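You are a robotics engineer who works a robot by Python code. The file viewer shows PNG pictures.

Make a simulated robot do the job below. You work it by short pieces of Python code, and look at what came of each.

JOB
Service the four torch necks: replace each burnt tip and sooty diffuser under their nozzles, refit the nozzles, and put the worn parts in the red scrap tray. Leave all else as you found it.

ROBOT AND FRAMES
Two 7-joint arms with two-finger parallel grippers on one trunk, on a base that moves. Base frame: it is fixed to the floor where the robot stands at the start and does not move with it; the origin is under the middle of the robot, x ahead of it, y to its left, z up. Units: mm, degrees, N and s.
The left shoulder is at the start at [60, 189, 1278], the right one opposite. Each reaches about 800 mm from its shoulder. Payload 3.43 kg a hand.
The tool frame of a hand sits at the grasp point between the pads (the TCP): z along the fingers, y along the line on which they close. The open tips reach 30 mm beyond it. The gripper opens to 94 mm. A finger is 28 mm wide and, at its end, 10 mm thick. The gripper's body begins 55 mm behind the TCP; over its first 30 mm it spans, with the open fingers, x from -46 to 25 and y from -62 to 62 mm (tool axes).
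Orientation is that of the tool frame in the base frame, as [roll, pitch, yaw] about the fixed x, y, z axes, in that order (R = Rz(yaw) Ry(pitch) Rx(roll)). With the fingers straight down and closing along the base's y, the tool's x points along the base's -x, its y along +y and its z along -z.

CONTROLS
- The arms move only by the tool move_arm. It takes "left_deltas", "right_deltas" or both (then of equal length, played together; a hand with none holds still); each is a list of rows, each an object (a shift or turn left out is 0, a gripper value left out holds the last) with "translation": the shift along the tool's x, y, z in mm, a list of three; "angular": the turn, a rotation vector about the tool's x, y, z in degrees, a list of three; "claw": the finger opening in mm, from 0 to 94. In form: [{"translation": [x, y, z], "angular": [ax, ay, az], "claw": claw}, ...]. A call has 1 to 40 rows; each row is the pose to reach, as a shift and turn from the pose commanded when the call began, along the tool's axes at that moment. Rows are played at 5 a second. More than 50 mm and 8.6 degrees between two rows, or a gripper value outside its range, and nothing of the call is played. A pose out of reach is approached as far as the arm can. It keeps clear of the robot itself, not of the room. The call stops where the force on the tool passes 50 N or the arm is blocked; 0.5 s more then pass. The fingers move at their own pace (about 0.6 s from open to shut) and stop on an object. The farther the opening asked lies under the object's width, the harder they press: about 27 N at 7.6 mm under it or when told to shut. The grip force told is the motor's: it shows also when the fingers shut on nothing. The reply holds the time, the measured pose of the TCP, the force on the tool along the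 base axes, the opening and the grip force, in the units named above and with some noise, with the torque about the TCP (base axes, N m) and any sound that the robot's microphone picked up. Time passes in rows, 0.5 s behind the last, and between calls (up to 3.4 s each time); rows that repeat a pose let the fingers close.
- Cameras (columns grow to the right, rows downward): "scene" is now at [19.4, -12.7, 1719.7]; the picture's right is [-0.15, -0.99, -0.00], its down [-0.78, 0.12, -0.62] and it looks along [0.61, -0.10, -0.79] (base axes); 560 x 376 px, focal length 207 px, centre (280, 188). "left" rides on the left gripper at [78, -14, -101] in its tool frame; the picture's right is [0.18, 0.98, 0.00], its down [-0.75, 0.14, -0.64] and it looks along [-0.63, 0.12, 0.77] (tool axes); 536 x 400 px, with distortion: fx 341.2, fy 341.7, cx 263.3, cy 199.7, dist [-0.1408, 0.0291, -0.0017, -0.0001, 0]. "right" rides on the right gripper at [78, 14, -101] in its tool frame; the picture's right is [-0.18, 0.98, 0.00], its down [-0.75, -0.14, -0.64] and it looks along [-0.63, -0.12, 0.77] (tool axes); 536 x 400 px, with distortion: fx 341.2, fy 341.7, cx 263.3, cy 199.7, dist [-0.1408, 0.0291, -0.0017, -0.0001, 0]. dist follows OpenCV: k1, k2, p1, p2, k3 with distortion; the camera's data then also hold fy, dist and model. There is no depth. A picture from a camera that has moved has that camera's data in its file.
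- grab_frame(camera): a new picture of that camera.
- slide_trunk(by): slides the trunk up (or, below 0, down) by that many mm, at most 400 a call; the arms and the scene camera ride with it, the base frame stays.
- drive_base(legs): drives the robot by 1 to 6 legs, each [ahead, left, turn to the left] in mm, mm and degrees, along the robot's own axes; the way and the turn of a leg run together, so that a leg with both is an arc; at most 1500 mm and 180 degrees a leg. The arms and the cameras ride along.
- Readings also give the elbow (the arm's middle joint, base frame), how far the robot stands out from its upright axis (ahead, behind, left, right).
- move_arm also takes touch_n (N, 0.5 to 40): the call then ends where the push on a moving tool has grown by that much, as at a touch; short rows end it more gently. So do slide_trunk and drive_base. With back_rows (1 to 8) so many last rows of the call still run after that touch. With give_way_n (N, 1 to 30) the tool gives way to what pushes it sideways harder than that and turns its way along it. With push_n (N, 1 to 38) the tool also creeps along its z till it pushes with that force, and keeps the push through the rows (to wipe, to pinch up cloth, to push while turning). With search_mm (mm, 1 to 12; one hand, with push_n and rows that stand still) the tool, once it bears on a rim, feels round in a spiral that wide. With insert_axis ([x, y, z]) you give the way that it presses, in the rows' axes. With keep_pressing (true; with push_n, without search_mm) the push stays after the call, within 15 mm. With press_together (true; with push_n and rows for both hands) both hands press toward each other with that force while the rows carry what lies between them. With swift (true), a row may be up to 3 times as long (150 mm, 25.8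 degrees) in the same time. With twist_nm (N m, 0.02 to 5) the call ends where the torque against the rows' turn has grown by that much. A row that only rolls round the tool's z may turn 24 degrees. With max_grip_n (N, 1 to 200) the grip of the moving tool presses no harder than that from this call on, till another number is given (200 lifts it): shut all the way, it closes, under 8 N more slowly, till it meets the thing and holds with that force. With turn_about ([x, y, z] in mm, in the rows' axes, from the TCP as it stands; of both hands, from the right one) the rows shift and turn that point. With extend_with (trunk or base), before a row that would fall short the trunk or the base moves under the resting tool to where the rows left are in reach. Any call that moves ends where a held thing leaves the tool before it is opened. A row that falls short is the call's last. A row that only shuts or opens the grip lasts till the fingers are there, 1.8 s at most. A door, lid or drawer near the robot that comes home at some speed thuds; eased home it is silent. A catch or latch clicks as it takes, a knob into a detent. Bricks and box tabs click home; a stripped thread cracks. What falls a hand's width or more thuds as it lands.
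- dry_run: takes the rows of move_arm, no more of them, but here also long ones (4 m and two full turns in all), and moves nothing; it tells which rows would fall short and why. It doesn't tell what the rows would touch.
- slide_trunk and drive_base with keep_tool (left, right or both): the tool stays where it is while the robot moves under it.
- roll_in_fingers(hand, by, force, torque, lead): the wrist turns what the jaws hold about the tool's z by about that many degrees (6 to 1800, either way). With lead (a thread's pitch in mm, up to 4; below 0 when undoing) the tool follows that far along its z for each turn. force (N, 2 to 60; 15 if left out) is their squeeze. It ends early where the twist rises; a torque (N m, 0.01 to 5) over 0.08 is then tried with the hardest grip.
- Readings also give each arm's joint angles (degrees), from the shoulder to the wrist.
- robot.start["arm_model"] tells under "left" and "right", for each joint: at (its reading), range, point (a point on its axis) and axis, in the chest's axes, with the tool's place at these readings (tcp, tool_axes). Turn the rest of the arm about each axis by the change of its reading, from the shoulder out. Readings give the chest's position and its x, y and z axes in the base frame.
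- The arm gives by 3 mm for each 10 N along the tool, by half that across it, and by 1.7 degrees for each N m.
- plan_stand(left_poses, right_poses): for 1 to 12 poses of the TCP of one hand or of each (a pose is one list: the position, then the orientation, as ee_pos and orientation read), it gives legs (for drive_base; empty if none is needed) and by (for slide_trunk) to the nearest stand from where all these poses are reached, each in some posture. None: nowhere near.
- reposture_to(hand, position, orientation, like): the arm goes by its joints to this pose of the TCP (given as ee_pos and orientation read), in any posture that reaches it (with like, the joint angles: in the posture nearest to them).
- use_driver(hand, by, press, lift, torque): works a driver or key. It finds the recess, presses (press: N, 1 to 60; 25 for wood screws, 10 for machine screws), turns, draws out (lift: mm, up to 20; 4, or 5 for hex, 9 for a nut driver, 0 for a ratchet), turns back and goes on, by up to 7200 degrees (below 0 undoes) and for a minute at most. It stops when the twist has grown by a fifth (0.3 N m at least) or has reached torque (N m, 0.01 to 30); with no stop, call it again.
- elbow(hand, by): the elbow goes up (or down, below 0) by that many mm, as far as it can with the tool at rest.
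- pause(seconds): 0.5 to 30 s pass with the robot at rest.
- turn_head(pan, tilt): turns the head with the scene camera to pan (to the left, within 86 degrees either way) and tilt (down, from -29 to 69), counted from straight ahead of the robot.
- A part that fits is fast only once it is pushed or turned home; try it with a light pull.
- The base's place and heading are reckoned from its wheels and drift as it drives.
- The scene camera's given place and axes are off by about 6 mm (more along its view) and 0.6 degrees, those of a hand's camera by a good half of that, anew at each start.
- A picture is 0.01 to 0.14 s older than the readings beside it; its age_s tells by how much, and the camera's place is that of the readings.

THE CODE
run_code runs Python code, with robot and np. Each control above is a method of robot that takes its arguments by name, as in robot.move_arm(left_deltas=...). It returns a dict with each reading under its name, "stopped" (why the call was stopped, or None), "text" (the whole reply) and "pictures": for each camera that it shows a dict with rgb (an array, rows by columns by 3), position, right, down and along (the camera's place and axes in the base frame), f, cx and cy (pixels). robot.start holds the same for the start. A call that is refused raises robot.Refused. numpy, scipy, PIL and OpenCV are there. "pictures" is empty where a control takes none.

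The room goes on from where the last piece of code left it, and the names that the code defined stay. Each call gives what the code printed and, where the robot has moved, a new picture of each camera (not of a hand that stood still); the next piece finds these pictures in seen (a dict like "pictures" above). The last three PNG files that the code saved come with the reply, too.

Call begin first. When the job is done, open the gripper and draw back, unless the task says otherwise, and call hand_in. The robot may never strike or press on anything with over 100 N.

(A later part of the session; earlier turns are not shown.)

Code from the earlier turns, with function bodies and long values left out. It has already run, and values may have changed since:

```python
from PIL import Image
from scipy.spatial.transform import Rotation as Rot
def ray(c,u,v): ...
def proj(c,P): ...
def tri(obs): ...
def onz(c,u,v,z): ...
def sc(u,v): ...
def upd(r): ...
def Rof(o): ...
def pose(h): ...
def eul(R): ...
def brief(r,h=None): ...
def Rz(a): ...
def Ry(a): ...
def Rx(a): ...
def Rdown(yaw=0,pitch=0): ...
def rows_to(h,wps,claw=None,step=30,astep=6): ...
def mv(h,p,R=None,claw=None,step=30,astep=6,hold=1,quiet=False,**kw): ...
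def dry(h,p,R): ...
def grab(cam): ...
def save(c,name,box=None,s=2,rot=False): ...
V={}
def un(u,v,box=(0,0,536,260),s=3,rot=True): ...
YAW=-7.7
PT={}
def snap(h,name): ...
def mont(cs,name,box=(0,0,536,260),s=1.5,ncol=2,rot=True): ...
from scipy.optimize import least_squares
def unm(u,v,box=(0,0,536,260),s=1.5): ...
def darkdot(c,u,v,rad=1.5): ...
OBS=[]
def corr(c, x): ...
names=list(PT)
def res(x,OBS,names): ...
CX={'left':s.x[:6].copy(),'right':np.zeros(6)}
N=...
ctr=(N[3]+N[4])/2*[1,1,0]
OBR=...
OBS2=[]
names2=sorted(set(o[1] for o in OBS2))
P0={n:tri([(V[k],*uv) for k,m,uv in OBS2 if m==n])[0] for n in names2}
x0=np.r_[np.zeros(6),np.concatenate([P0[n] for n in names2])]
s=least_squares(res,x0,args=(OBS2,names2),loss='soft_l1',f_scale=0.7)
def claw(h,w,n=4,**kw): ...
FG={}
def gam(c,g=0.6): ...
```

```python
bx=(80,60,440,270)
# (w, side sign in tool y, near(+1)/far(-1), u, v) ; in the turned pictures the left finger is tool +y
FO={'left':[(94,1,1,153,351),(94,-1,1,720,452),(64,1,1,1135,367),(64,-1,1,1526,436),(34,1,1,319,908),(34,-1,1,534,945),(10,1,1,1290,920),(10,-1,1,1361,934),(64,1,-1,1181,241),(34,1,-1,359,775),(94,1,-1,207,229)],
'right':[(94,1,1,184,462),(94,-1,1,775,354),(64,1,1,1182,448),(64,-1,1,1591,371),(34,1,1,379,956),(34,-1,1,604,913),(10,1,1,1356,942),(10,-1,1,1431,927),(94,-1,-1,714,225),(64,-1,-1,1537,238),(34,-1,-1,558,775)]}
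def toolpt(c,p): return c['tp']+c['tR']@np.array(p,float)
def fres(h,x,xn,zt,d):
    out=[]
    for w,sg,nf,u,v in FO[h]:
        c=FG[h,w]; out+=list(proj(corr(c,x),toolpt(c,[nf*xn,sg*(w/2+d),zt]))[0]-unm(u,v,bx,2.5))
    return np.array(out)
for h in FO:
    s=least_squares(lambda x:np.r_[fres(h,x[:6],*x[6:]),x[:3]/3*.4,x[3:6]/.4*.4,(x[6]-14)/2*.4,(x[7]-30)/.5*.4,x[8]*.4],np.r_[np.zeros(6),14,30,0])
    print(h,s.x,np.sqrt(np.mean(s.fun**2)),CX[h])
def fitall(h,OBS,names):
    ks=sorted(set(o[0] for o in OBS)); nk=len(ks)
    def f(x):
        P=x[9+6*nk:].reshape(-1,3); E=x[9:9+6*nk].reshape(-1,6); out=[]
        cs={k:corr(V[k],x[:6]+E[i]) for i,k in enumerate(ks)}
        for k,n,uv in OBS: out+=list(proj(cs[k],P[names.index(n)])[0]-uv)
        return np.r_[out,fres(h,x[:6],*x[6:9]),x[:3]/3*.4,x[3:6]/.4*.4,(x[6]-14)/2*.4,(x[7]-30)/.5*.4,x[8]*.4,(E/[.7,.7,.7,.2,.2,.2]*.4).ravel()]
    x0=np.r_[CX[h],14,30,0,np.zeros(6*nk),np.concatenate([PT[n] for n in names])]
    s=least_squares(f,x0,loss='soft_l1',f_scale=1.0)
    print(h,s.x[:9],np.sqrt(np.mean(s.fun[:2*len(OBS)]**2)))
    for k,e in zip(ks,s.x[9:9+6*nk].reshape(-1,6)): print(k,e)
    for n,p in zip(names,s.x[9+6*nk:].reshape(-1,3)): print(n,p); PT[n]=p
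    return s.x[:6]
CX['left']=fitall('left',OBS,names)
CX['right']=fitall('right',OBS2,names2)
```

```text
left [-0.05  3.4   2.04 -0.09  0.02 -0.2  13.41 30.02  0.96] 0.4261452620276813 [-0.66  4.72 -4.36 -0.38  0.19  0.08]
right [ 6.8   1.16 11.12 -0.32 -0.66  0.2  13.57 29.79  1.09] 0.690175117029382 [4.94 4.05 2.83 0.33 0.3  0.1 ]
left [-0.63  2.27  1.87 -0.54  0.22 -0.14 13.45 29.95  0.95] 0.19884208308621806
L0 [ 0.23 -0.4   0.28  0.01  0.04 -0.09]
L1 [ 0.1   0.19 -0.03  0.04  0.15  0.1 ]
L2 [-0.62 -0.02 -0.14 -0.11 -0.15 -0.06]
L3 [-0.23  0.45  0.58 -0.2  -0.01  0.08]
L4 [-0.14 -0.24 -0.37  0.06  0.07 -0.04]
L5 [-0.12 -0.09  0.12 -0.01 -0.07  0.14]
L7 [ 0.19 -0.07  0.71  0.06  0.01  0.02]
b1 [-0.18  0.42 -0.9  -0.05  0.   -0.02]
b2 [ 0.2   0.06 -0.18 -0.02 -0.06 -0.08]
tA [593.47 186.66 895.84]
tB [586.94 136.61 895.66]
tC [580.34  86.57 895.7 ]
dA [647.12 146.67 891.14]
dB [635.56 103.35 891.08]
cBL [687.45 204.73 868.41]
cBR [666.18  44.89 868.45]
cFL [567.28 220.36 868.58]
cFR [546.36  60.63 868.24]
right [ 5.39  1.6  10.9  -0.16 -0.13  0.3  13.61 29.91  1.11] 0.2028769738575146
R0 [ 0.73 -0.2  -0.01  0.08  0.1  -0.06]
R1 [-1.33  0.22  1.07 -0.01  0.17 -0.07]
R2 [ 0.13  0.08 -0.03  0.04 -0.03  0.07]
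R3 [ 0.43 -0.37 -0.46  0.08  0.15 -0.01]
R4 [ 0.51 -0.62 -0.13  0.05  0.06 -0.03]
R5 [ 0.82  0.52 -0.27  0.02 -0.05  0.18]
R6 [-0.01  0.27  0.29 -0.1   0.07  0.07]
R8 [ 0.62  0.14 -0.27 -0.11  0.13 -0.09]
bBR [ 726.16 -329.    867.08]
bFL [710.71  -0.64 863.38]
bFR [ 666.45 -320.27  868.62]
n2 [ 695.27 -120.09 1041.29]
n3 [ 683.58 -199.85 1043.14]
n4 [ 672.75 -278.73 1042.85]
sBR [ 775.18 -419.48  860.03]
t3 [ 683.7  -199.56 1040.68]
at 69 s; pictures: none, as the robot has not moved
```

```python
def snap(h,name=None):
    r=upd(robot.pause(seconds=0.5))
    c=corr(grab(h),CX[h]); c['tp']=np.array(r[h+'_ee_pos']); c['tR']=Rof(r[h+'_orientation']); c['h']=h
    if name: V[name]=c
    return c
mv('right',[500,-300,1170],Rdown(YAW,0),hold=1)
mv('left',[560,150,1170],Rdown(YAW,0),hold=1)
r=upd(robot.drive_base(legs=[[45,-50,0]]))
print(r['robot x, y, heading'],r['stopped'],r['stands out'])
r=upd(robot.slide_trunk(by=30))
print(r['chest position'])
mv('right',[630,-240,1125],Rdown(YAW,0),hold=2)
mv('left',[620,-40,1125],Rdown(YAW,0),hold=2)
snap('right','Ra');snap('left','La')
save(V['Ra'],'a.png',box=(0,0,536,260),s=3,rot=True)
save(V['La'],'b.png',box=(0,0,536,260),s=3,rot=True)
```

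```text
right pos [500.5, -299.9, 1169.8] ori [-179.9, 0.0, 172.2] F [0.2, -0.7, -0.4] T [-0.05, 0.0, 0.03] w 93.5 g 0.0 J [3.6, 6.2, 15.1, 124.6, -0.1, 34.0, -3.7]
t 70.9 stopped None
left pos [559.6, 152.3, 1169.4] ori [180.0, 0.2, 172.3] F [-0.2, -0.1, 0.0] T [-0.02, 0.01, 0.03] w 94.1 g 0.2 J [11.8, 22.6, -15.3, 140.8, 0.0, 31.7, -11.6]
t 71.9 stopped None
[219.7, -105.5, -7.9] None [395.0, 262.0, 309.0, 270.0]
[223.9, -103.9, 1315.9]
right pos [631.8, -238.5, 1123.3] ori [-179.9, 0.0, 172.2] F [1.5, 0.6, 0.3] T [0.01, 0.01, -0.02] w 93.5 g 0.0 J [-17.3, 28.1, 16.5, 104.6, -0.2, 30.7, 17.2]
t 77.1 stopped None
left pos [619.4, -39.2, 1125.3] ori [179.9, 0.1, 172.3] F [-0.5, -0.7, 0.3] T [-0.02, -0.03, -0.02] w 94.1 g 0.1 J [-12.3, 36.7, -10.0, 131.6, -0.4, 21.5, 12.9]
t 79.0 stopped None
at 80 s; pictures: scene, right, left, a.png, b.png
```

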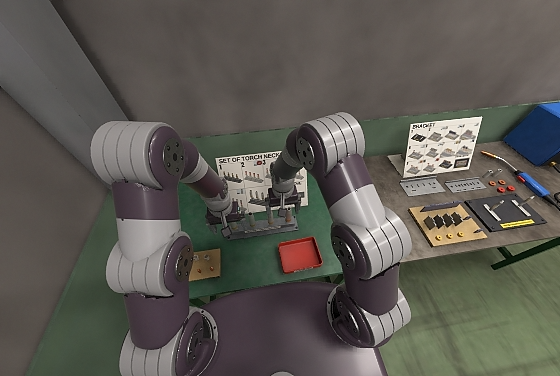

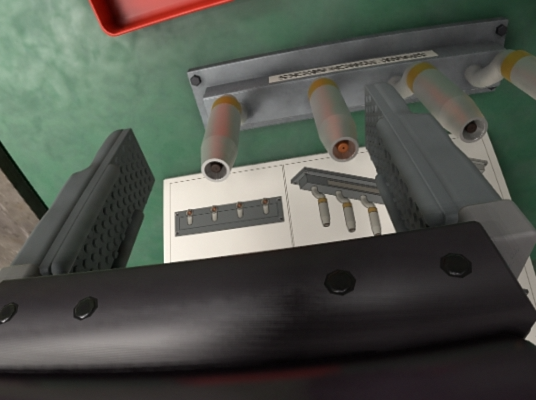

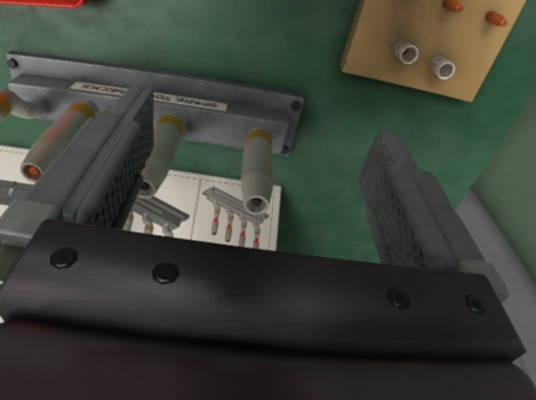

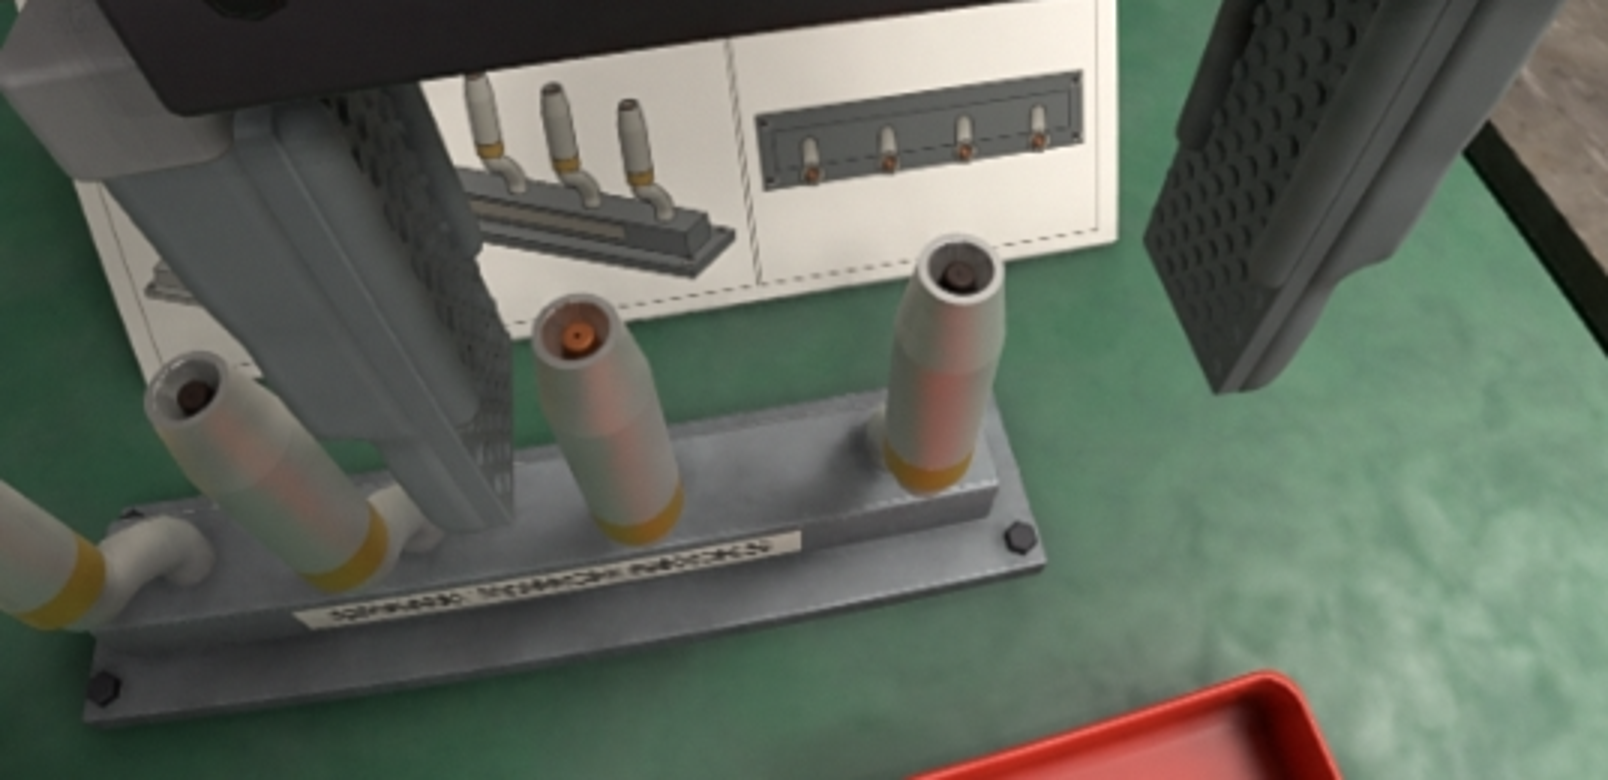

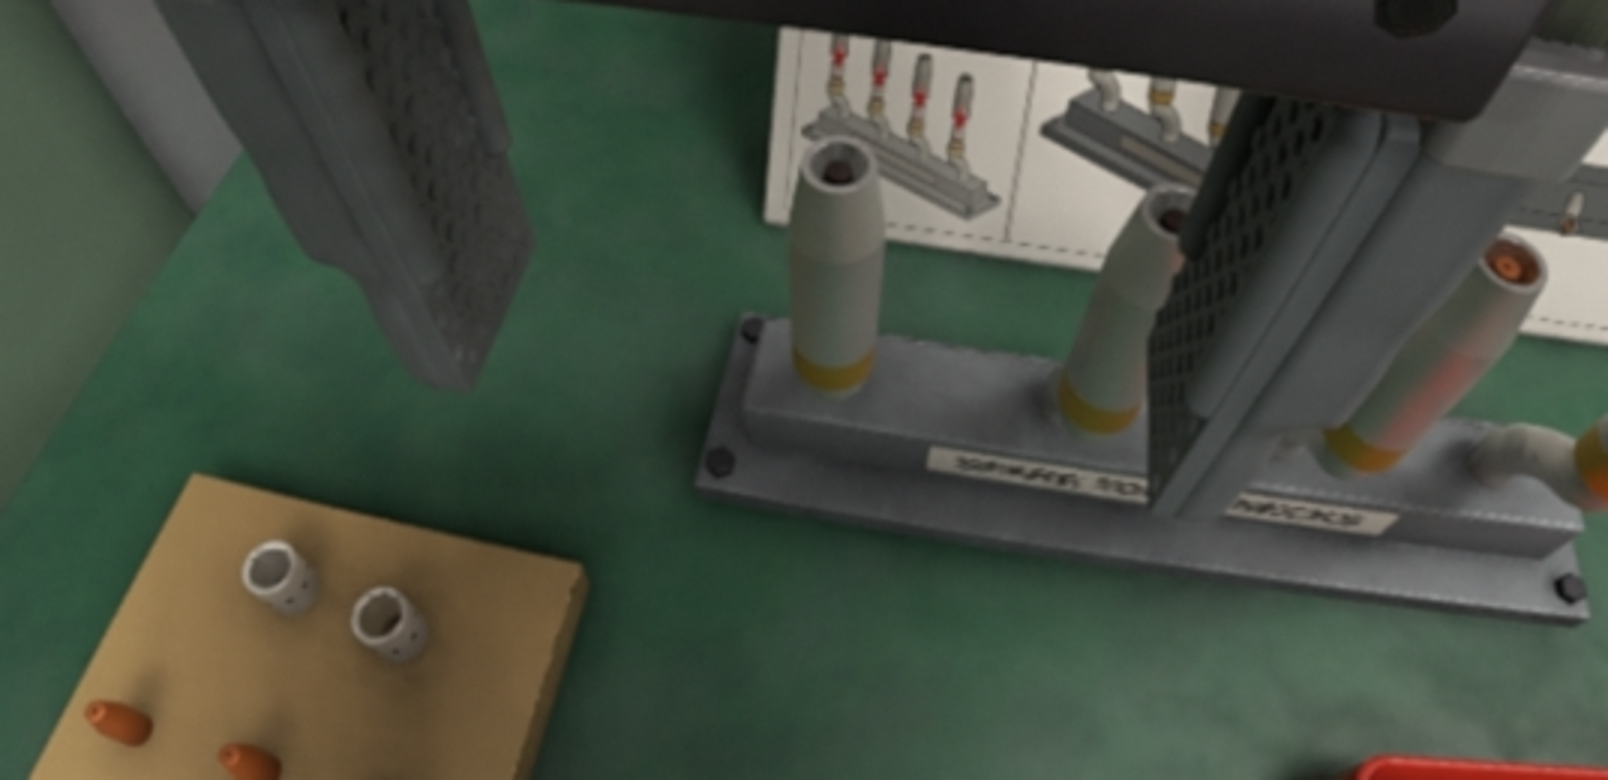

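```python
from PIL import ImageDraw
for n,uv in ((2,(187,388)),(3,(574,331)),(4,(959,268))): print('R',n,onz(V['Ra'],*un(*uv),1043))
for n,uv in ((1,(838,165)),(3,(1511,260))): print('L',n,onz(V['La'],*un(*uv),1043))
print(tri([(V['Ra'],*un(578,336)),(V['La'],*un(1507,266))]))
print(tri([(V['Ra'],*un(104,688)),(V['La'],*un(720,461))]),tri([(V['Ra'],*un(1020,537)),(V['La'],*un(1571,588))]))
print('dA',onz(V['La'],*un(269,566),891.1),'dB',onz(V['La'],*un(379,613),891.1),'tA',onz(V['La'],*un(97,715),895.7))
def circ(ctr,rad,ax=(0,0,1),n=48):
    ax=np.array(ax,float);ax/=np.linalg.norm(ax); a=np.cross(ax,[0.3,1,0.1]);a/=np.linalg.norm(a);b=np.cross(ax,a)
    t=np.linspace(0,2*np.pi,n+1)[:,None]
    return np.array(ctr)+rad*(np.cos(t)*a+np.sin(t)*b)
def view(c,P,half=(50,60),s=7,curves=(),g=1.0,grid=False):
    u,v=proj(c,P)[0]; box=(int(u-half[0]),int(v-half[1]),int(u+half[0]),int(v+half[1]))
    rgb=c['rgb'] if g==1 else gam(c,g)['rgb']
    im=Image.fromarray(rgb).crop(box); W,H=int(im.width*s),int(im.height*s)
    im=im.resize((W,H),Image.BICUBIC).rotate(180); d=ImageDraw.Draw(im)
    for cv in curves:
        q=proj(c,cv); q=np.c_[W-1-((q[:,0]-box[0]+.5)*s-.5),H-1-((q[:,1]-box[1]+.5)*s-.5)]
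        if len(q)==1: d.ellipse([q[0,0]-2,q[0,1]-2,q[0,0]+2,q[0,1]+2],fill=(0,255,255))
        else: d.line([tuple(x) for x in q],fill=(0,255,255),width=1)
    im.box=box; im.s=s
    return im
def hcat(ims,name):
    M=Image.new('RGB',(sum(i.width for i in ims),max(i.height for i in ims)));x=0
    for i in ims: M.paste(i,(x,0));x+=i.width
    M.save(name)
N[2]=onz(V['Ra'],*un(187,388),1043);N[3]=onz(V['Ra'],*un(574,331),1043);N[4]=onz(V['Ra'],*un(959,268),1043);N[1]=onz(V['La'],*un(838,165),1043)
def noz(P): return [circ(P,8.5),circ(P-[0,0,22],11.5),circ(P-[0,0,76],11.5),circ(P-[0,0,86],11.5)]
c8=corr(V['R8'],CX['right'])
hcat([view(V['Ra'],N[3]-[0,0,40],(45,70),6,noz(N[3])),view(V['La'],N[1]-[0,0,40],(40,70),6,noz(N[1])),view(c8,PT['n4']-[0,0,40],(40,70),6,noz(PT['n4']))],'a.png')
```

```text
R 2 [ 693.11 -121.16 1043.  ]
R 3 [ 682.25 -199.84 1043.  ]
R 4 [ 671.83 -279.09 1043.  ]
L 1 [ 701.26  -39.68 1043.  ]
L 3 [ 680.8  -197.31 1043.  ]
(array([ 683.61, -200.13, 1037.83]), [0.5, 0.5])
(array([712.85,   3.79, 854.49]), [0.7, 0.7]) (array([ 669.21, -325.31,  853.93]), [0.4, 0.4])
dA [644.6  148.56 891.1 ] dB [633.15 104.96 891.1 ] tA [589.32 186.79 895.7 ]
at 80 s; pictures: a.png
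```

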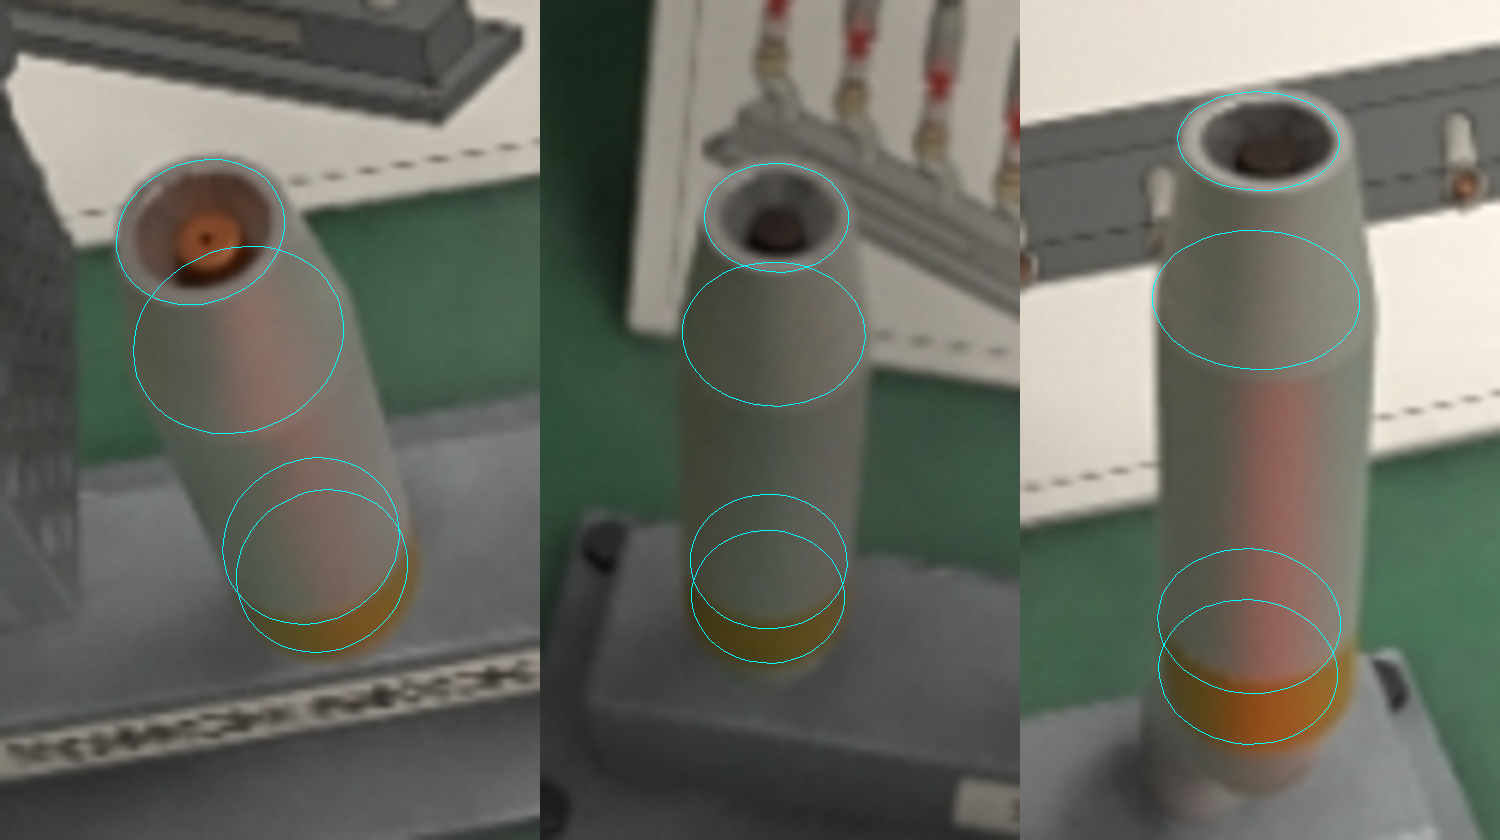

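```python
def goto(h,p,R,tol=0.3,n=3,claw=None,quiet=False,**kw):
    p=np.array(p,float)
    r=mv(h,p,R,claw=claw,quiet=True,hold=2,**kw)
    for i in range(n):
        if r['stopped']: break
        q,Q=pose(h); e=np.linalg.norm(q-p); a=np.degrees(np.linalg.norm(Rot.from_matrix(Q.T@R).as_rotvec()))
        if e<tol and a<0.25: break
        r=mv(h,p,R,quiet=True,hold=2,**kw)
    if not quiet: brief(r,h)
    return r
R0=Rdown(YAW,0)
mv('left',[600,20,1130],R0)
goto('right',N[4]+[0,0,45],R0,claw=50)
c=snap('right','Rb')
hcat([view(c,N[4]-[0,0,30],(90,80),6,noz(N[4]))],'a.png')
```

```text
left pos [601.1, 18.6, 1129.5] ori [180.0, 0.2, 172.3] F [0.3, -0.1, -0.1] T [-0.01, -0.02, 0.05] w 94.1 g 0.0 J [-2.8, 31.7, -7.9, 138.5, 0.0, 17.5, 2.9]
t 81.1 stopped None
right pos [672.6, -277.4, 1087.5] ori [-179.8, -0.2, 172.2] F [0.9, -0.1, 0.3] T [0.03, -0.03, 0.0] w 50.5 g 0.0 J [-11.0, 38.0, 15.7, 94.7, -0.2, 31.8, 11.0]
t 84.4 stopped None
at 85 s; pictures: scene, right, left, a.png
```

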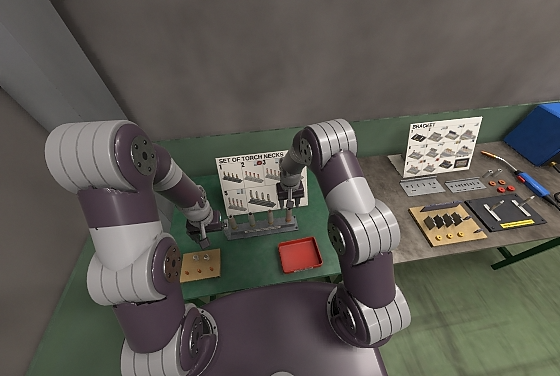

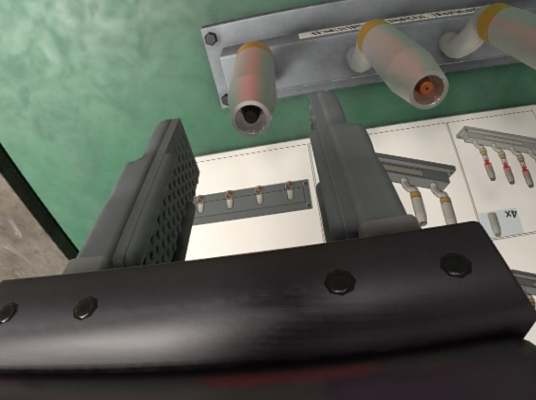

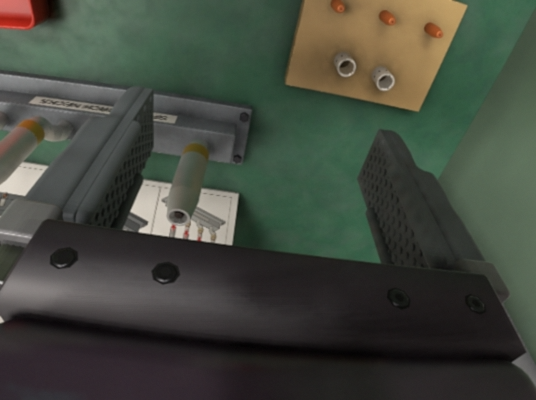

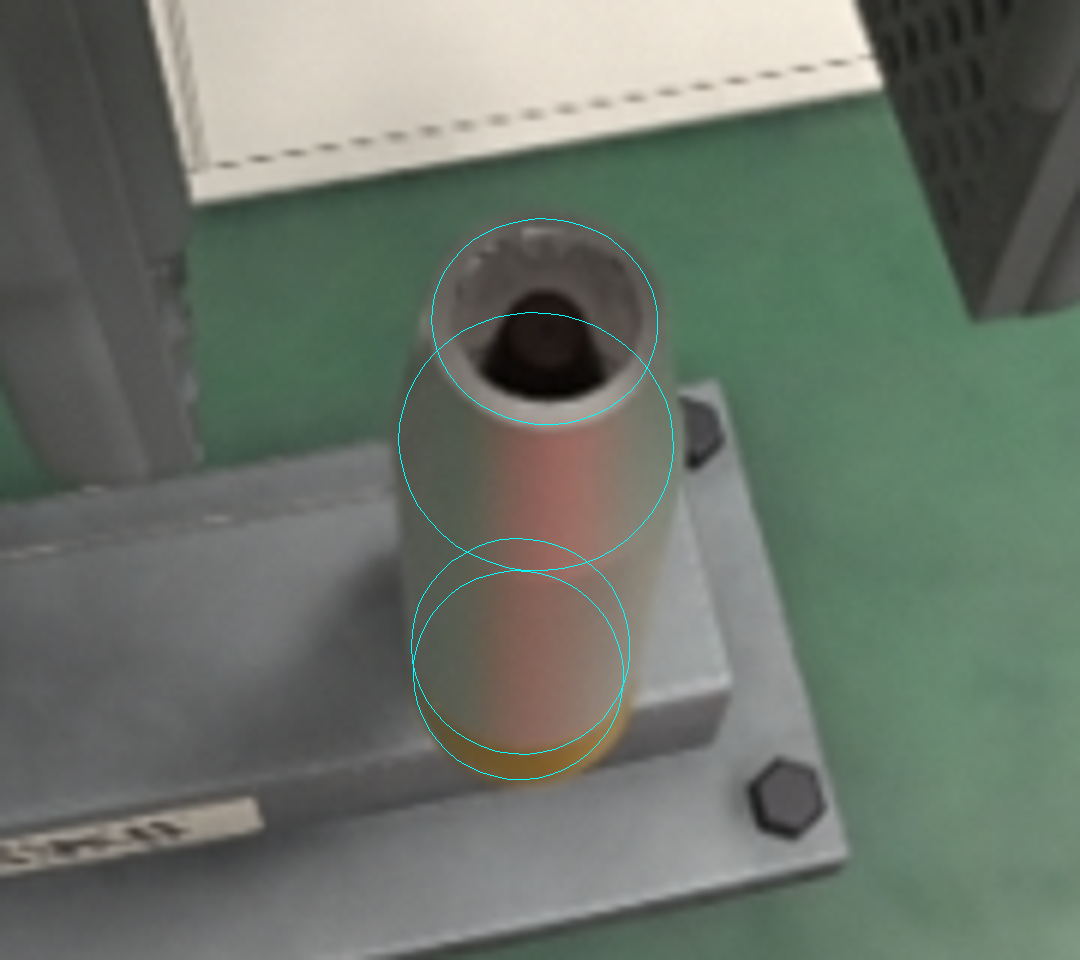

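```python
tgt=N[4]+[0,0,45]
for i in range(6):
    r=mv('right',tgt,R0,quiet=True,hold=3)
    print(np.array(r['right_ee_pos'])-tgt,r['right_orientation'],r['chest position'],r['clock'])
for i in range(2):
    r=upd(robot.move_arm(right_deltas=[{}]*3)); print('0',np.array(r['right_ee_pos'])-tgt,r['right_orientation'])
for d in (0.5,0.5,0.5,0.5,-0.5,-0.5,-0.5,-0.5):
    r=upd(robot.move_arm(right_deltas=[{'translation':[0,d,0]}]*3)); print(d,np.array(r['right_ee_pos'])-tgt,r['right_orientation'])
```

```text
[ 0.37 -1.11  1.9 ] [179.8, 0.2, 172.3] [224.9, -104.4, 1315.8] 85.8
[-1.23 -1.01 -0.4 ] [-179.7, 0.1, 172.2] [224.9, -104.5, 1315.8] 86.7
[ 1.97  1.39 -0.5 ] [179.7, -0.4, 172.2] [224.9, -104.4, 1315.8] 87.6
[-0.73 -0.21  0.1 ] [-179.6, 0.1, 172.5] [225.0, -104.4, 1315.8] 88.5
[-0.53 -0.21 -0.3 ] [180.0, 0.2, 172.5] [224.9, -104.5, 1315.8] 89.6
[-0.03  0.29 -0.2 ] [179.8, -0.2, 172.0] [224.9, -104.5, 1315.8] 90.5
0 [0.27 0.19 0.8 ] [179.8, -0.2, 172.0]
0 [0.27 0.19 0.7 ] [179.8, -0.2, 172.0]
0.5 [-0.23  1.89  0.7 ] [179.8, -0.2, 172.0]
0.5 [-0.03  2.29  0.9 ] [179.8, -0.2, 172.0]
0.5 [-0.03  2.29  0.8 ] [179.8, -0.2, 172.0]
0.5 [ 0.07  2.89 -0.1 ] [179.8, -0.2, 172.0]
-0.5 [ 0.07  2.89 -0.1 ] [179.8, -0.2, 172.0]
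-0.5 [0.47 1.39 0.3 ] [179.8, -0.2, 172.0]
-0.5 [ 1.97  1.99 -0.8 ] [179.8, -0.2, 172.0]
-0.5 [ 1.17  1.19 -0.2 ] [179.8, -0.2, 172.0]
at 98 s; pictures: scene
```

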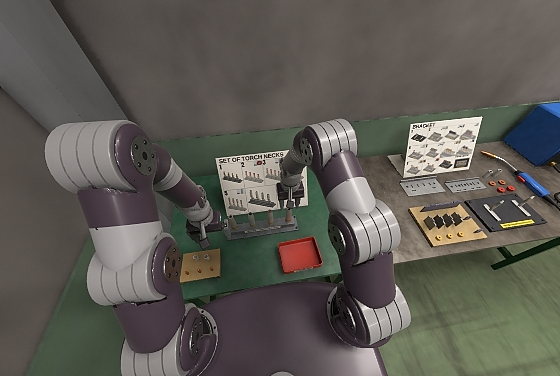

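```python
for d in (0,0,0,0,0,3,-3,3,-3,3,-3,3,-3,0,0):
    r=upd(robot.move_arm(right_deltas=[{'translation':[0,0,-d]}]*3)); print(d,np.array(r['right_ee_pos'])-tgt,r['right_orientation'],r['right_joint angles'])
```

```text
0 [ 1.17  1.19 -0.2 ] [179.8, -0.2, 172.0] [-10.8, 37.9, 15.8, 94.8, 0.5, 31.6, 10.4]
0 [ 1.17  1.19 -0.2 ] [179.8, -0.2, 172.0] [-10.8, 37.9, 15.8, 94.8, 0.5, 31.6, 10.4]
0 [ 1.17  1.19 -0.2 ] [179.8, -0.2, 172.0] [-10.8, 37.9, 15.8, 94.8, 0.5, 31.6, 10.4]
0 [ 1.17  1.19 -0.2 ] [179.8, -0.2, 172.0] [-10.8, 37.9, 15.8, 94.8, 0.5, 31.6, 10.4]
0 [ 1.17  1.19 -0.2 ] [179.8, -0.2, 172.0] [-10.8, 37.9, 15.8, 94.8, 0.5, 31.6, 10.4]
3 [ 1.47 -0.01  2.5 ] [179.8, -0.2, 172.0] [-10.8, 37.6, 15.7, 94.9, 0.5, 32.0, 10.4]
-3 [-0.83  1.79 -0.7 ] [179.8, -0.2, 172.0] [-10.8, 37.8, 15.9, 95.0, 0.5, 31.5, 10.4]
3 [ 0.47 -0.11  1.7 ] [179.8, -0.2, 172.0] [-10.8, 37.4, 15.8, 95.1, 0.5, 31.9, 10.3]
-3 [-0.73  0.19  0.4 ] [179.8, -0.2, 172.0] [-10.9, 37.8, 15.9, 94.8, 0.5, 31.6, 10.4]
3 [ 0.37 -1.11  3.7 ] [179.8, -0.2, 172.0] [-10.7, 37.4, 15.8, 95.0, 0.5, 31.9, 10.3]
-3 [ 0.07  0.79 -0.1 ] [179.8, -0.2, 172.0] [-10.8, 37.8, 16.0, 94.8, 0.5, 31.6, 10.4]
3 [0.27 0.19 3.9 ] [179.8, -0.2, 172.0] [-10.7, 37.4, 15.8, 95.0, 0.5, 31.9, 10.3]
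-3 [ 0.67 -0.11  0.8 ] [179.8, -0.2, 172.0] [-10.8, 37.8, 15.9, 94.8, 0.5, 31.7, 10.4]
0 [ 0.67 -0.21  0.9 ] [179.8, -0.2, 172.0] [-10.8, 37.8, 15.9, 94.8, 0.5, 31.7, 10.4]
0 [ 0.67 -0.21  0.9 ] [179.8, -0.2, 172.0] [-10.8, 37.8, 15.9, 94.8, 0.5, 31.7, 10.4]
at 108 s; pictures: scene
```

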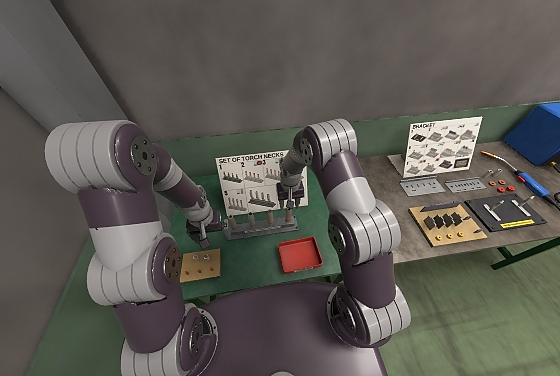

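```python
for st,n in ((0.3,10),(0.1,10),(0.2,1)):
    print('step',st,n)
    for sg in (1,-1,1,-1,1,-1):
        rows=[{'translation':[0,0,-sg*st*(i+1)]} for i in range(n)]; rows+=[rows[-1]]*2
        r=upd(robot.move_arm(right_deltas=rows)); print(sg,np.array(r['right_ee_pos'])-tgt,r['right_orientation'])
```

```text
step 0.3 10
1 [-0.23  0.89  3.4 ] [179.8, -0.2, 172.0]
-1 [ 0.67  0.19 -0.2 ] [179.8, -0.2, 172.0]
1 [0.07 0.69 4.2 ] [179.8, -0.2, 172.0]
-1 [0.47 1.09 0.4 ] [179.8, -0.2, 172.0]
1 [-1.23 -0.21  4.2 ] [179.8, -0.2, 172.0]
-1 [0.57 0.99 0.6 ] [179.8, -0.2, 172.0]
step 0.1 10
1 [-0.13 -1.21  2.3 ] [179.8, -0.2, 172.0]
-1 [ 0.17 -0.01 -0.4 ] [179.8, -0.2, 172.0]
1 [0.37 0.89 1.6 ] [179.8, -0.2, 172.0]
-1 [ 0.87  0.49 -0.2 ] [179.8, -0.2, 172.0]
1 [-0.43 -0.71  2.2 ] [179.8, -0.2, 172.0]
-1 [1.27 0.69 0.1 ] [179.8, -0.2, 172.0]
step 0.2 1
1 [1.27 0.69 0.1 ] [179.8, -0.2, 172.0]
-1 [1.27 0.69 0.1 ] [179.8, -0.2, 172.0]
1 [1.27 0.69 0.1 ] [179.8, -0.2, 172.0]
-1 [1.27 0.69 0.1 ] [179.8, -0.2, 172.0]
1 [1.27 0.69 0.1 ] [179.8, -0.2, 172.0]
-1 [-0.03  1.29  1.7 ] [179.8, -0.2, 172.0]
at 142 s; pictures: scene
```

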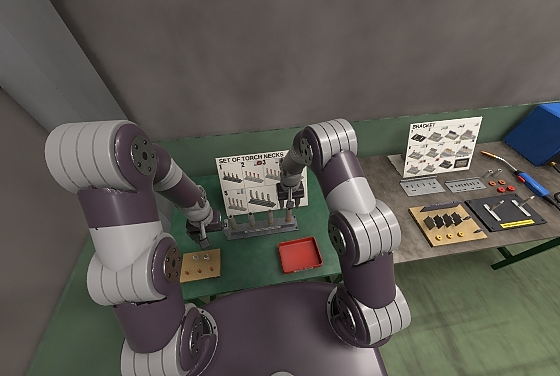

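```python
CMD={'right':(tgt+[0.25,0.35,0.2],R0@Rot.from_rotvec([0,0,0]).as_matrix()),'left':pose('left')}
def rows_from(p0,R0_,wps,claw=None,step=30,astep=6):
    rows=[]; pa,Ra=p0,R0_
    for p,R in wps:
        p=np.array(p,float); R=Ra if R is None else R
        rv=Rot.from_matrix(Ra.T@R).as_rotvec()
        n=max(1,int(np.ceil(np.linalg.norm(p-pa)/step-1e-6)),int(np.ceil(np.degrees(np.linalg.norm(rv))/astep-1e-6)))
        for i in range(1,n+1):
            pi=pa+(p-pa)*i/n; Ri=Ra@Rot.from_rotvec(rv*i/n).as_matrix()
            row={'translation':[float(x) for x in R0_.T@(pi-p0)],'angular':[float(x) for x in Rot.from_matrix(R0_.T@Ri).as_rotvec(degrees=True)]}
            if claw is not None: row['claw']=float(claw)
            rows.append(row)
        pa,Ra=p,R
    return rows,pa,Ra
def anchor(h): CMD[h]=pose(h)
def extra(r):
    keys=('clock','left_','right_','trunk travel','robot x','stands out','chest ','head pan')
    return [l for l in r['text'].split('\n') if l and not l.startswith(keys) and 'joints allow' not in l]
def go(h,p,R=None,claw=None,step=30,astep=6,hold=2,quiet=False,via=(),**kw):
    p0,Ra=CMD[h]
    rows,pe,Re=rows_from(p0,Ra,list(via)+[(p,R)],claw,step,astep); rows+=[rows[-1]]*hold
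    r=upd(robot.move_arm(**{h+'_deltas':rows},**kw))
    ex=extra(r)
    if r['stopped'] or any(k in kw for k in ('push_n','give_way_n')): anchor(h)
    else: CMD[h]=(pe,Re)
    if not quiet or r['stopped']: brief(r,h)
    if ex: print('  >>',ex)
    if np.linalg.norm(pose(h)[0]-CMD[h][0])>4: print('  !! off command by',pose(h)[0]-CMD[h][0])
    return r
def rel(h,d,**kw): return go(h,CMD[h][0]+np.array(d,float),None,**kw)
def grip(h,w,n=5,**kw):
    r=upd(robot.move_arm(**{h+'_deltas':[{'claw':float(w)}]*n},**kw)); brief(r,h)
    ex=extra(r)
    if ex: print('  >>',ex)
    if r['stopped']: anchor(h)
    return r
go('right',N[4]+[0,-0.3,-25],R0,claw=44,step=10,touch_n=8)
c=snap('right','Rc')
grip('right',0,n=7,max_grip_n=25)
c2=snap('right','Rd')
hcat([view(c,N[4]-[0,0,30],(90,80),4,noz(N[4])),view(c2,N[4]-[0,0,30],(90,80),4,noz(N[4]))],'a.png')
```

```text
right pos [670.6, -279.1, 1018.0] ori [179.9, -0.2, 172.0] F [-0.8, 0.4, -0.3] T [-0.01, 0.01, -0.03] w 43.9 g 0.0 J [-10.8, 46.6, 19.4, 90.2, 0.3, 23.8, 10.5]
t 145.9 stopped None
right pos [670.9, -278.8, 1018.3] ori [179.9, -0.3, 172.0] F [0.3, 0.9, 2.1] T [-0.02, -0.01, -0.01] w 24.7 g 27.2 J [-10.8, 46.7, 19.3, 90.0, 0.3, 24.1, 10.6]
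t 148.5 stopped None
at 149 s; pictures: scene, right, a.png
```

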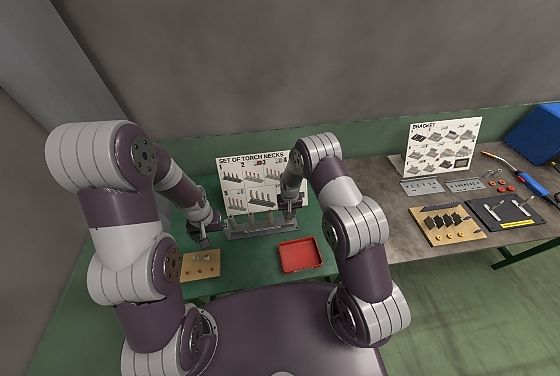

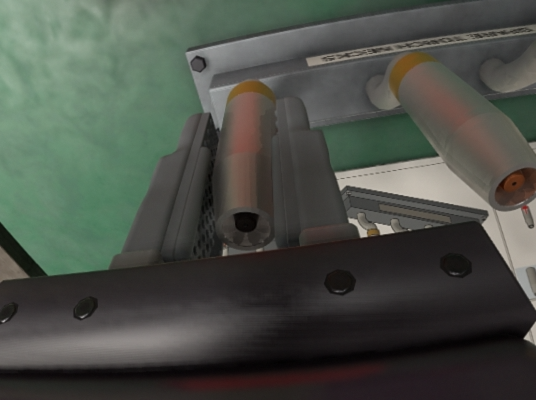

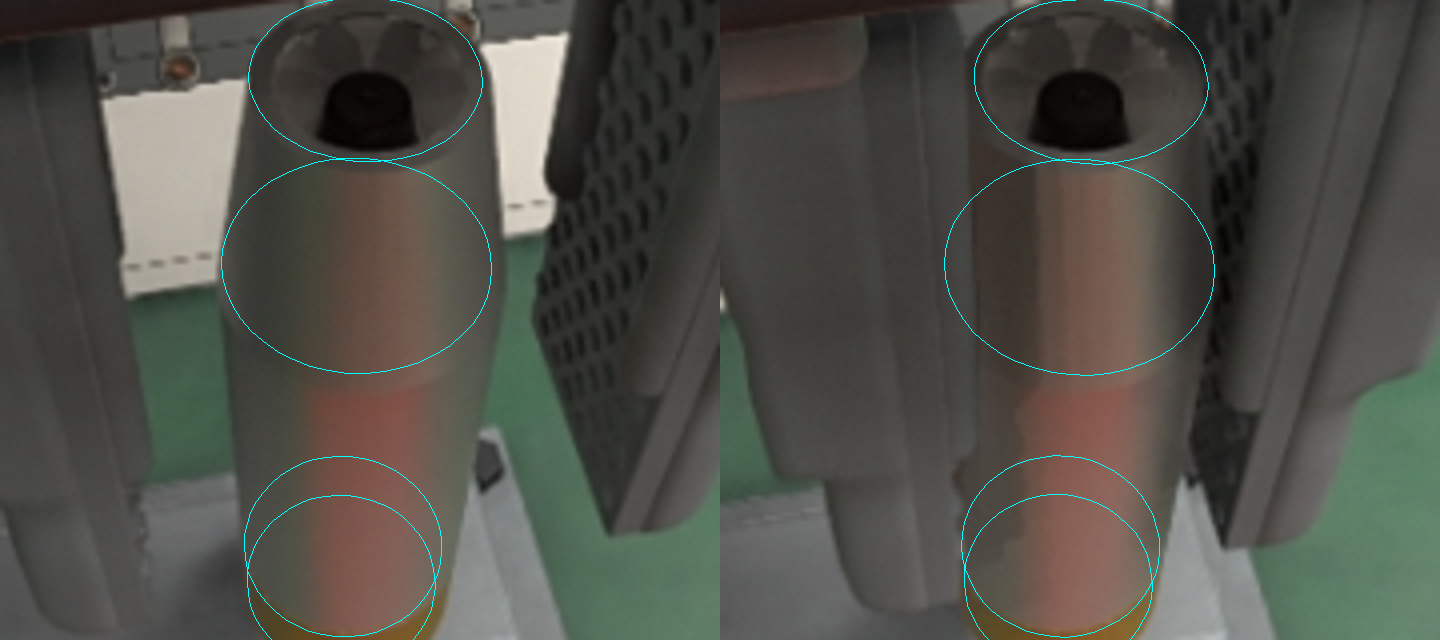

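```python
G={}
G[4]=dict(cmd=CMD['right'],meas=pose('right'))
for i in range(4):
    r=rel('right',[0,0,1.5],step=0.75,hold=3,touch_n=12)
    if r['stopped'] or r['right_contact_force'][2]<-14: break
c3=snap('right','Re')
hcat([view(c2,N[4]-[0,0,40],(90,100),4),view(c3,N[4]-[0,0,40],(90,100),4)],'a.png')
```

```text
right pos [670.9, -278.9, 1018.3] ori [179.9, -0.3, 172.0] F [0.3, 1.9, -3.6] T [0.04, -0.02, -0.01] w 24.7 g 26.8 J [-10.8, 46.5, 19.4, 90.2, 0.4, 24.0, 10.4]
t 150.2 stopped None
right pos [671.0, -279.0, 1018.4] ori [179.8, -0.3, 172.0] F [0.7, 2.6, -10.4] T [0.1, 0.01, 0.01] w 24.7 g 27.7 J [-10.8, 46.4, 19.4, 90.3, 0.6, 24.1, 10.2]
t 151.4 stopped None
right pos [671.0, -279.0, 1018.4] ori [179.9, -0.4, 172.0] F [-0.7, -0.5, -13.0] T [-0.01, 0.03, -0.02] w 24.7 g 27.4 J [-10.9, 46.5, 19.3, 90.2, 0.3, 24.2, 10.6]
t 152.6 stopped None
  !! off command by [-0.83  0.39 -4.1 ]
right pos [673.1, -279.0, 1019.5] ori [179.8, -0.4, 172.0] F [-0.2, 2.4, -12.6] T [0.08, 0.01, 0.0] w 24.7 g 27.5 J [-10.8, 46.3, 19.3, 90.4, 0.7, 24.2, 10.1]
t 153.8 stopped None
  !! off command by [ 1.27  0.39 -4.5 ]
at 154 s; pictures: scene, a.png
```

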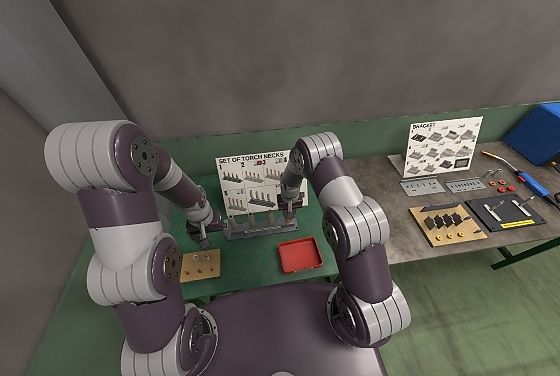

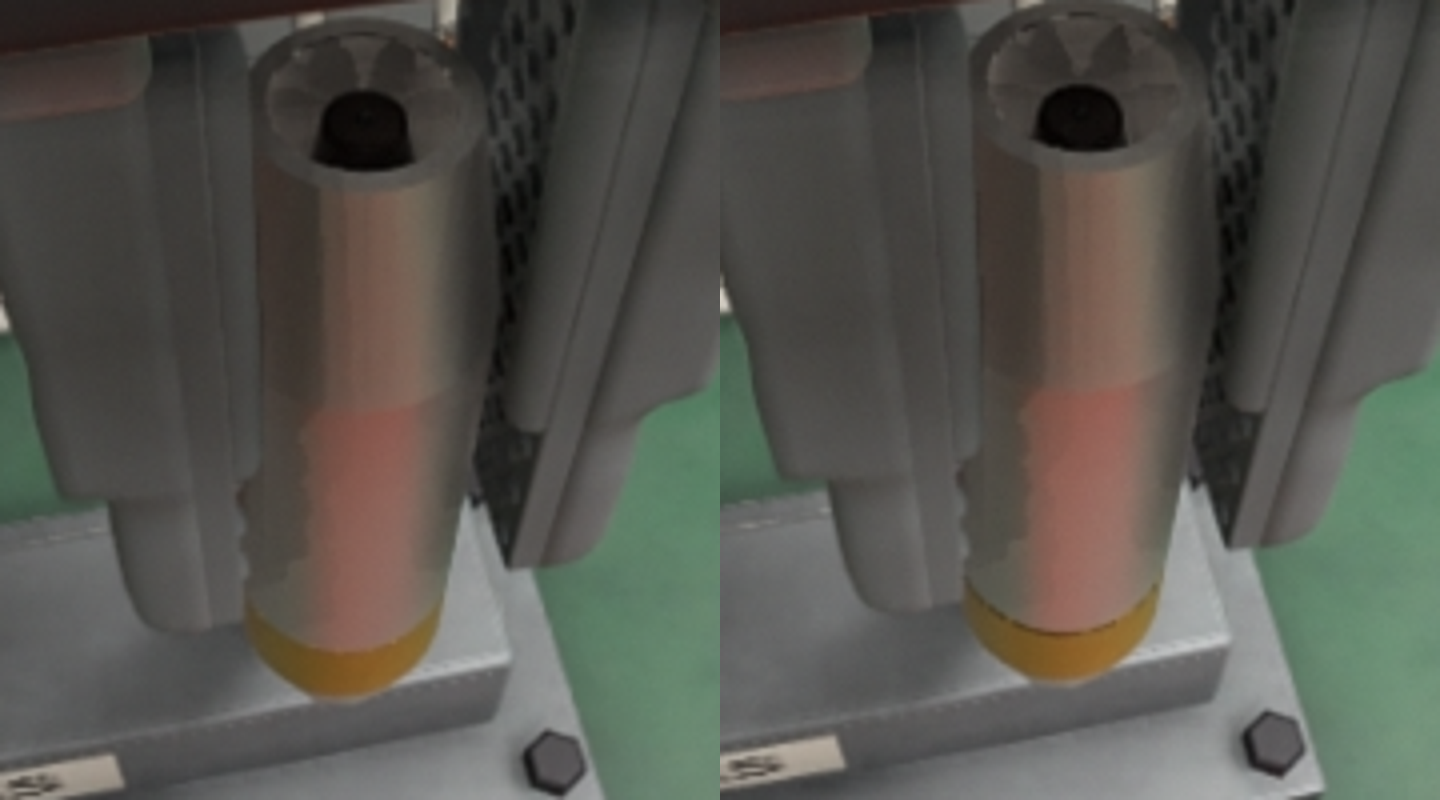

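```python
for i in range(6):
    r=rel('right',[0,0,4],step=1.5,hold=2,touch_n=15)
    if r['stopped'] or r['right_contact_force'][2]<-25: break
c3=snap('right','Re')
hcat([view(c3,N[4]-[0,0,40],(90,100),4)],'a.png')
```

```text
right pos [672.0, -279.7, 1028.0] ori [179.7, 0.0, 172.0] F [1.2, 1.3, 0.5] T [0.1, 0.02, -0.03] w 24.7 g 27.0 J [-10.7, 45.0, 19.2, 91.1, 0.7, 24.6, 10.0]
t 155.5 stopped None
  >> ['heard: pop']
right pos [671.8, -277.3, 1032.9] ori [179.8, 0.0, 172.0] F [-0.1, 0.2, -0.7] T [0.01, 0.03, -0.01] w 24.7 g 27.0 J [-10.9, 44.7, 19.0, 91.2, 0.4, 25.0, 10.5]
t 156.7 stopped None
right pos [671.6, -278.8, 1035.7] ori [179.8, 0.0, 172.0] F [0.0, -0.6, -1.0] T [-0.01, 0.02, -0.02] w 24.7 g 27.2 J [-10.8, 43.8, 19.0, 91.7, 0.4, 25.4, 10.4]
t 157.9 stopped None
right pos [671.8, -279.2, 1038.6] ori [179.8, -0.1, 172.0] F [-0.2, -0.2, -1.5] T [-0.01, -0.01, 0.05] w 24.7 g 26.9 J [-10.7, 43.4, 18.9, 91.9, 0.4, 25.7, 10.3]
t 159.1 stopped None
right pos [671.8, -279.3, 1043.7] ori [179.8, 0.0, 172.0] F [-0.1, 0.3, 0.4] T [-0.02, 0.04, 0.02] w 24.7 g 27.0 J [-10.7, 42.8, 18.7, 92.2, 0.4, 26.2, 10.4]
t 160.3 stopped None
right pos [669.9, -279.1, 1047.6] ori [179.8, 0.0, 172.0] F [0.0, 0.3, -0.8] T [0.0, -0.01, -0.01] w 24.7 g 26.9 J [-10.7, 42.2, 18.6, 92.6, 0.4, 26.5, 10.4]
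t 161.5 stopped None
at 162 s; pictures: scene, right, a.png
```

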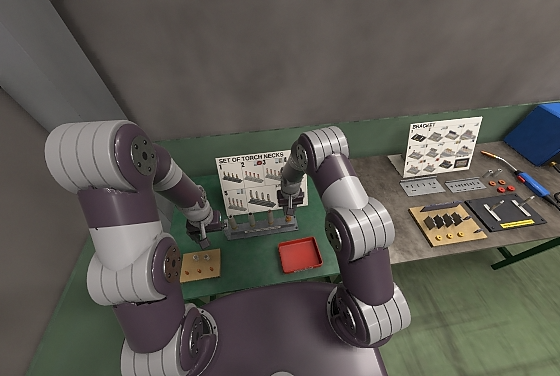

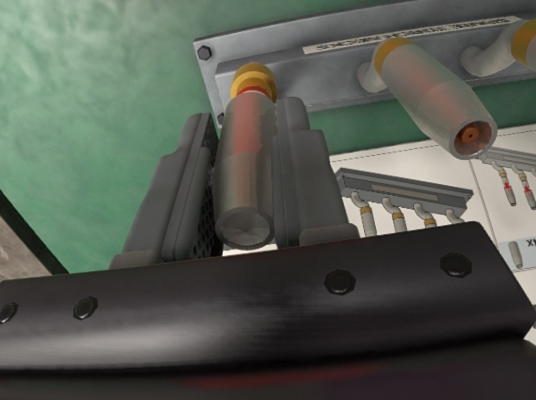

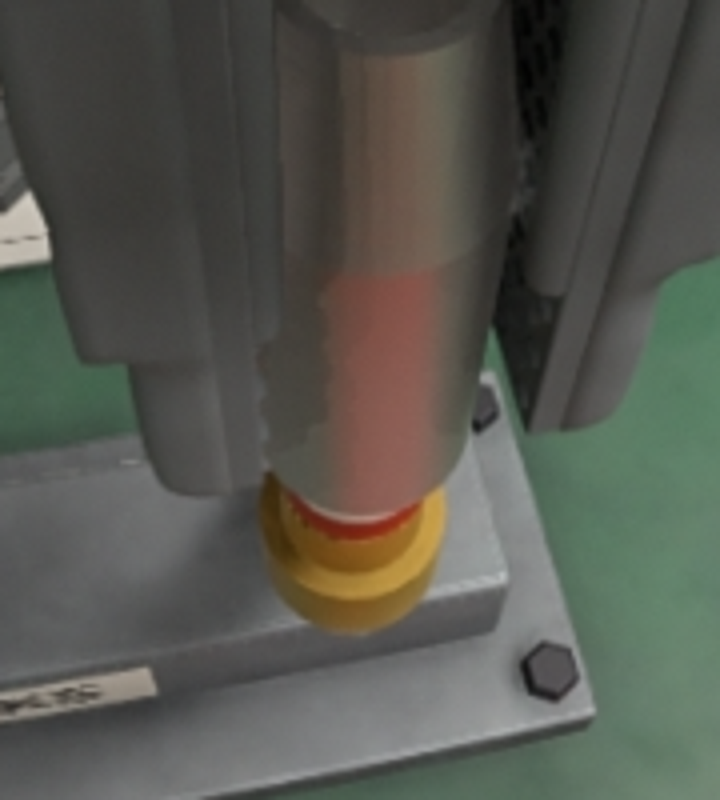

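```python
rel('right',[0,0,65],step=5,touch_n=8)
go('right',[600,-430,1120],R0)
anchor('left')
p=N[4]+Rz(YAW)@np.array([-55,0,0]); p[2]=1110
go('left',p,R0,claw=94,via=[([590,-100,1130],R0)])
c=snap('left','L4a')
R=Rdown(YAW,25); p=N[4]+Rz(YAW)@np.array([-70,0,0]); p[2]=1050
go('left',p,R)
c2=snap('left','L4b')
hcat([view(c,N[4]-[0,0,40],(50,70),7,g=.8),view(c2,N[4]-[0,0,40],(50,80),7,g=.8)],'a.png')
```

```text
right pos [671.5, -278.7, 1112.4] ori [179.8, -0.1, 172.0] F [-0.1, -0.6, -1.4] T [-0.02, -0.02, 0.01] w 24.7 g 27.1 J [-10.7, 34.3, 15.8, 95.4, 0.3, 34.5, 10.4]
t 165.2 stopped None
right pos [599.9, -429.2, 1119.3] ori [179.8, -0.1, 172.1] F [-0.2, -0.1, -0.7] T [-0.01, 0.0, -0.04] w 24.7 g 27.0 J [12.7, 25.4, 19.9, 106.0, 0.4, 28.7, -13.0]
t 167.1 stopped None
left pos [614.6, -270.7, 1107.6] ori [179.9, -0.1, 172.4] F [-1.0, -0.8, -0.7] T [-0.04, 0.0, 0.01] w 94.1 g 0.1 J [-40.4, 54.4, -11.6, 97.9, -0.1, 39.3, 40.8]
t 169.7 stopped None
left pos [599.9, -270.0, 1048.6] ori [179.7, 24.7, 171.8] F [0.3, 0.0, -1.3] T [0.01, 0.03, 0.02] w 94.1 g 0.0 J [-50.2, 49.4, 5.6, 106.2, -82.9, 19.1, 129.9]
t 171.7 stopped None
at 172 s; pictures: scene, right, left, a.png
```

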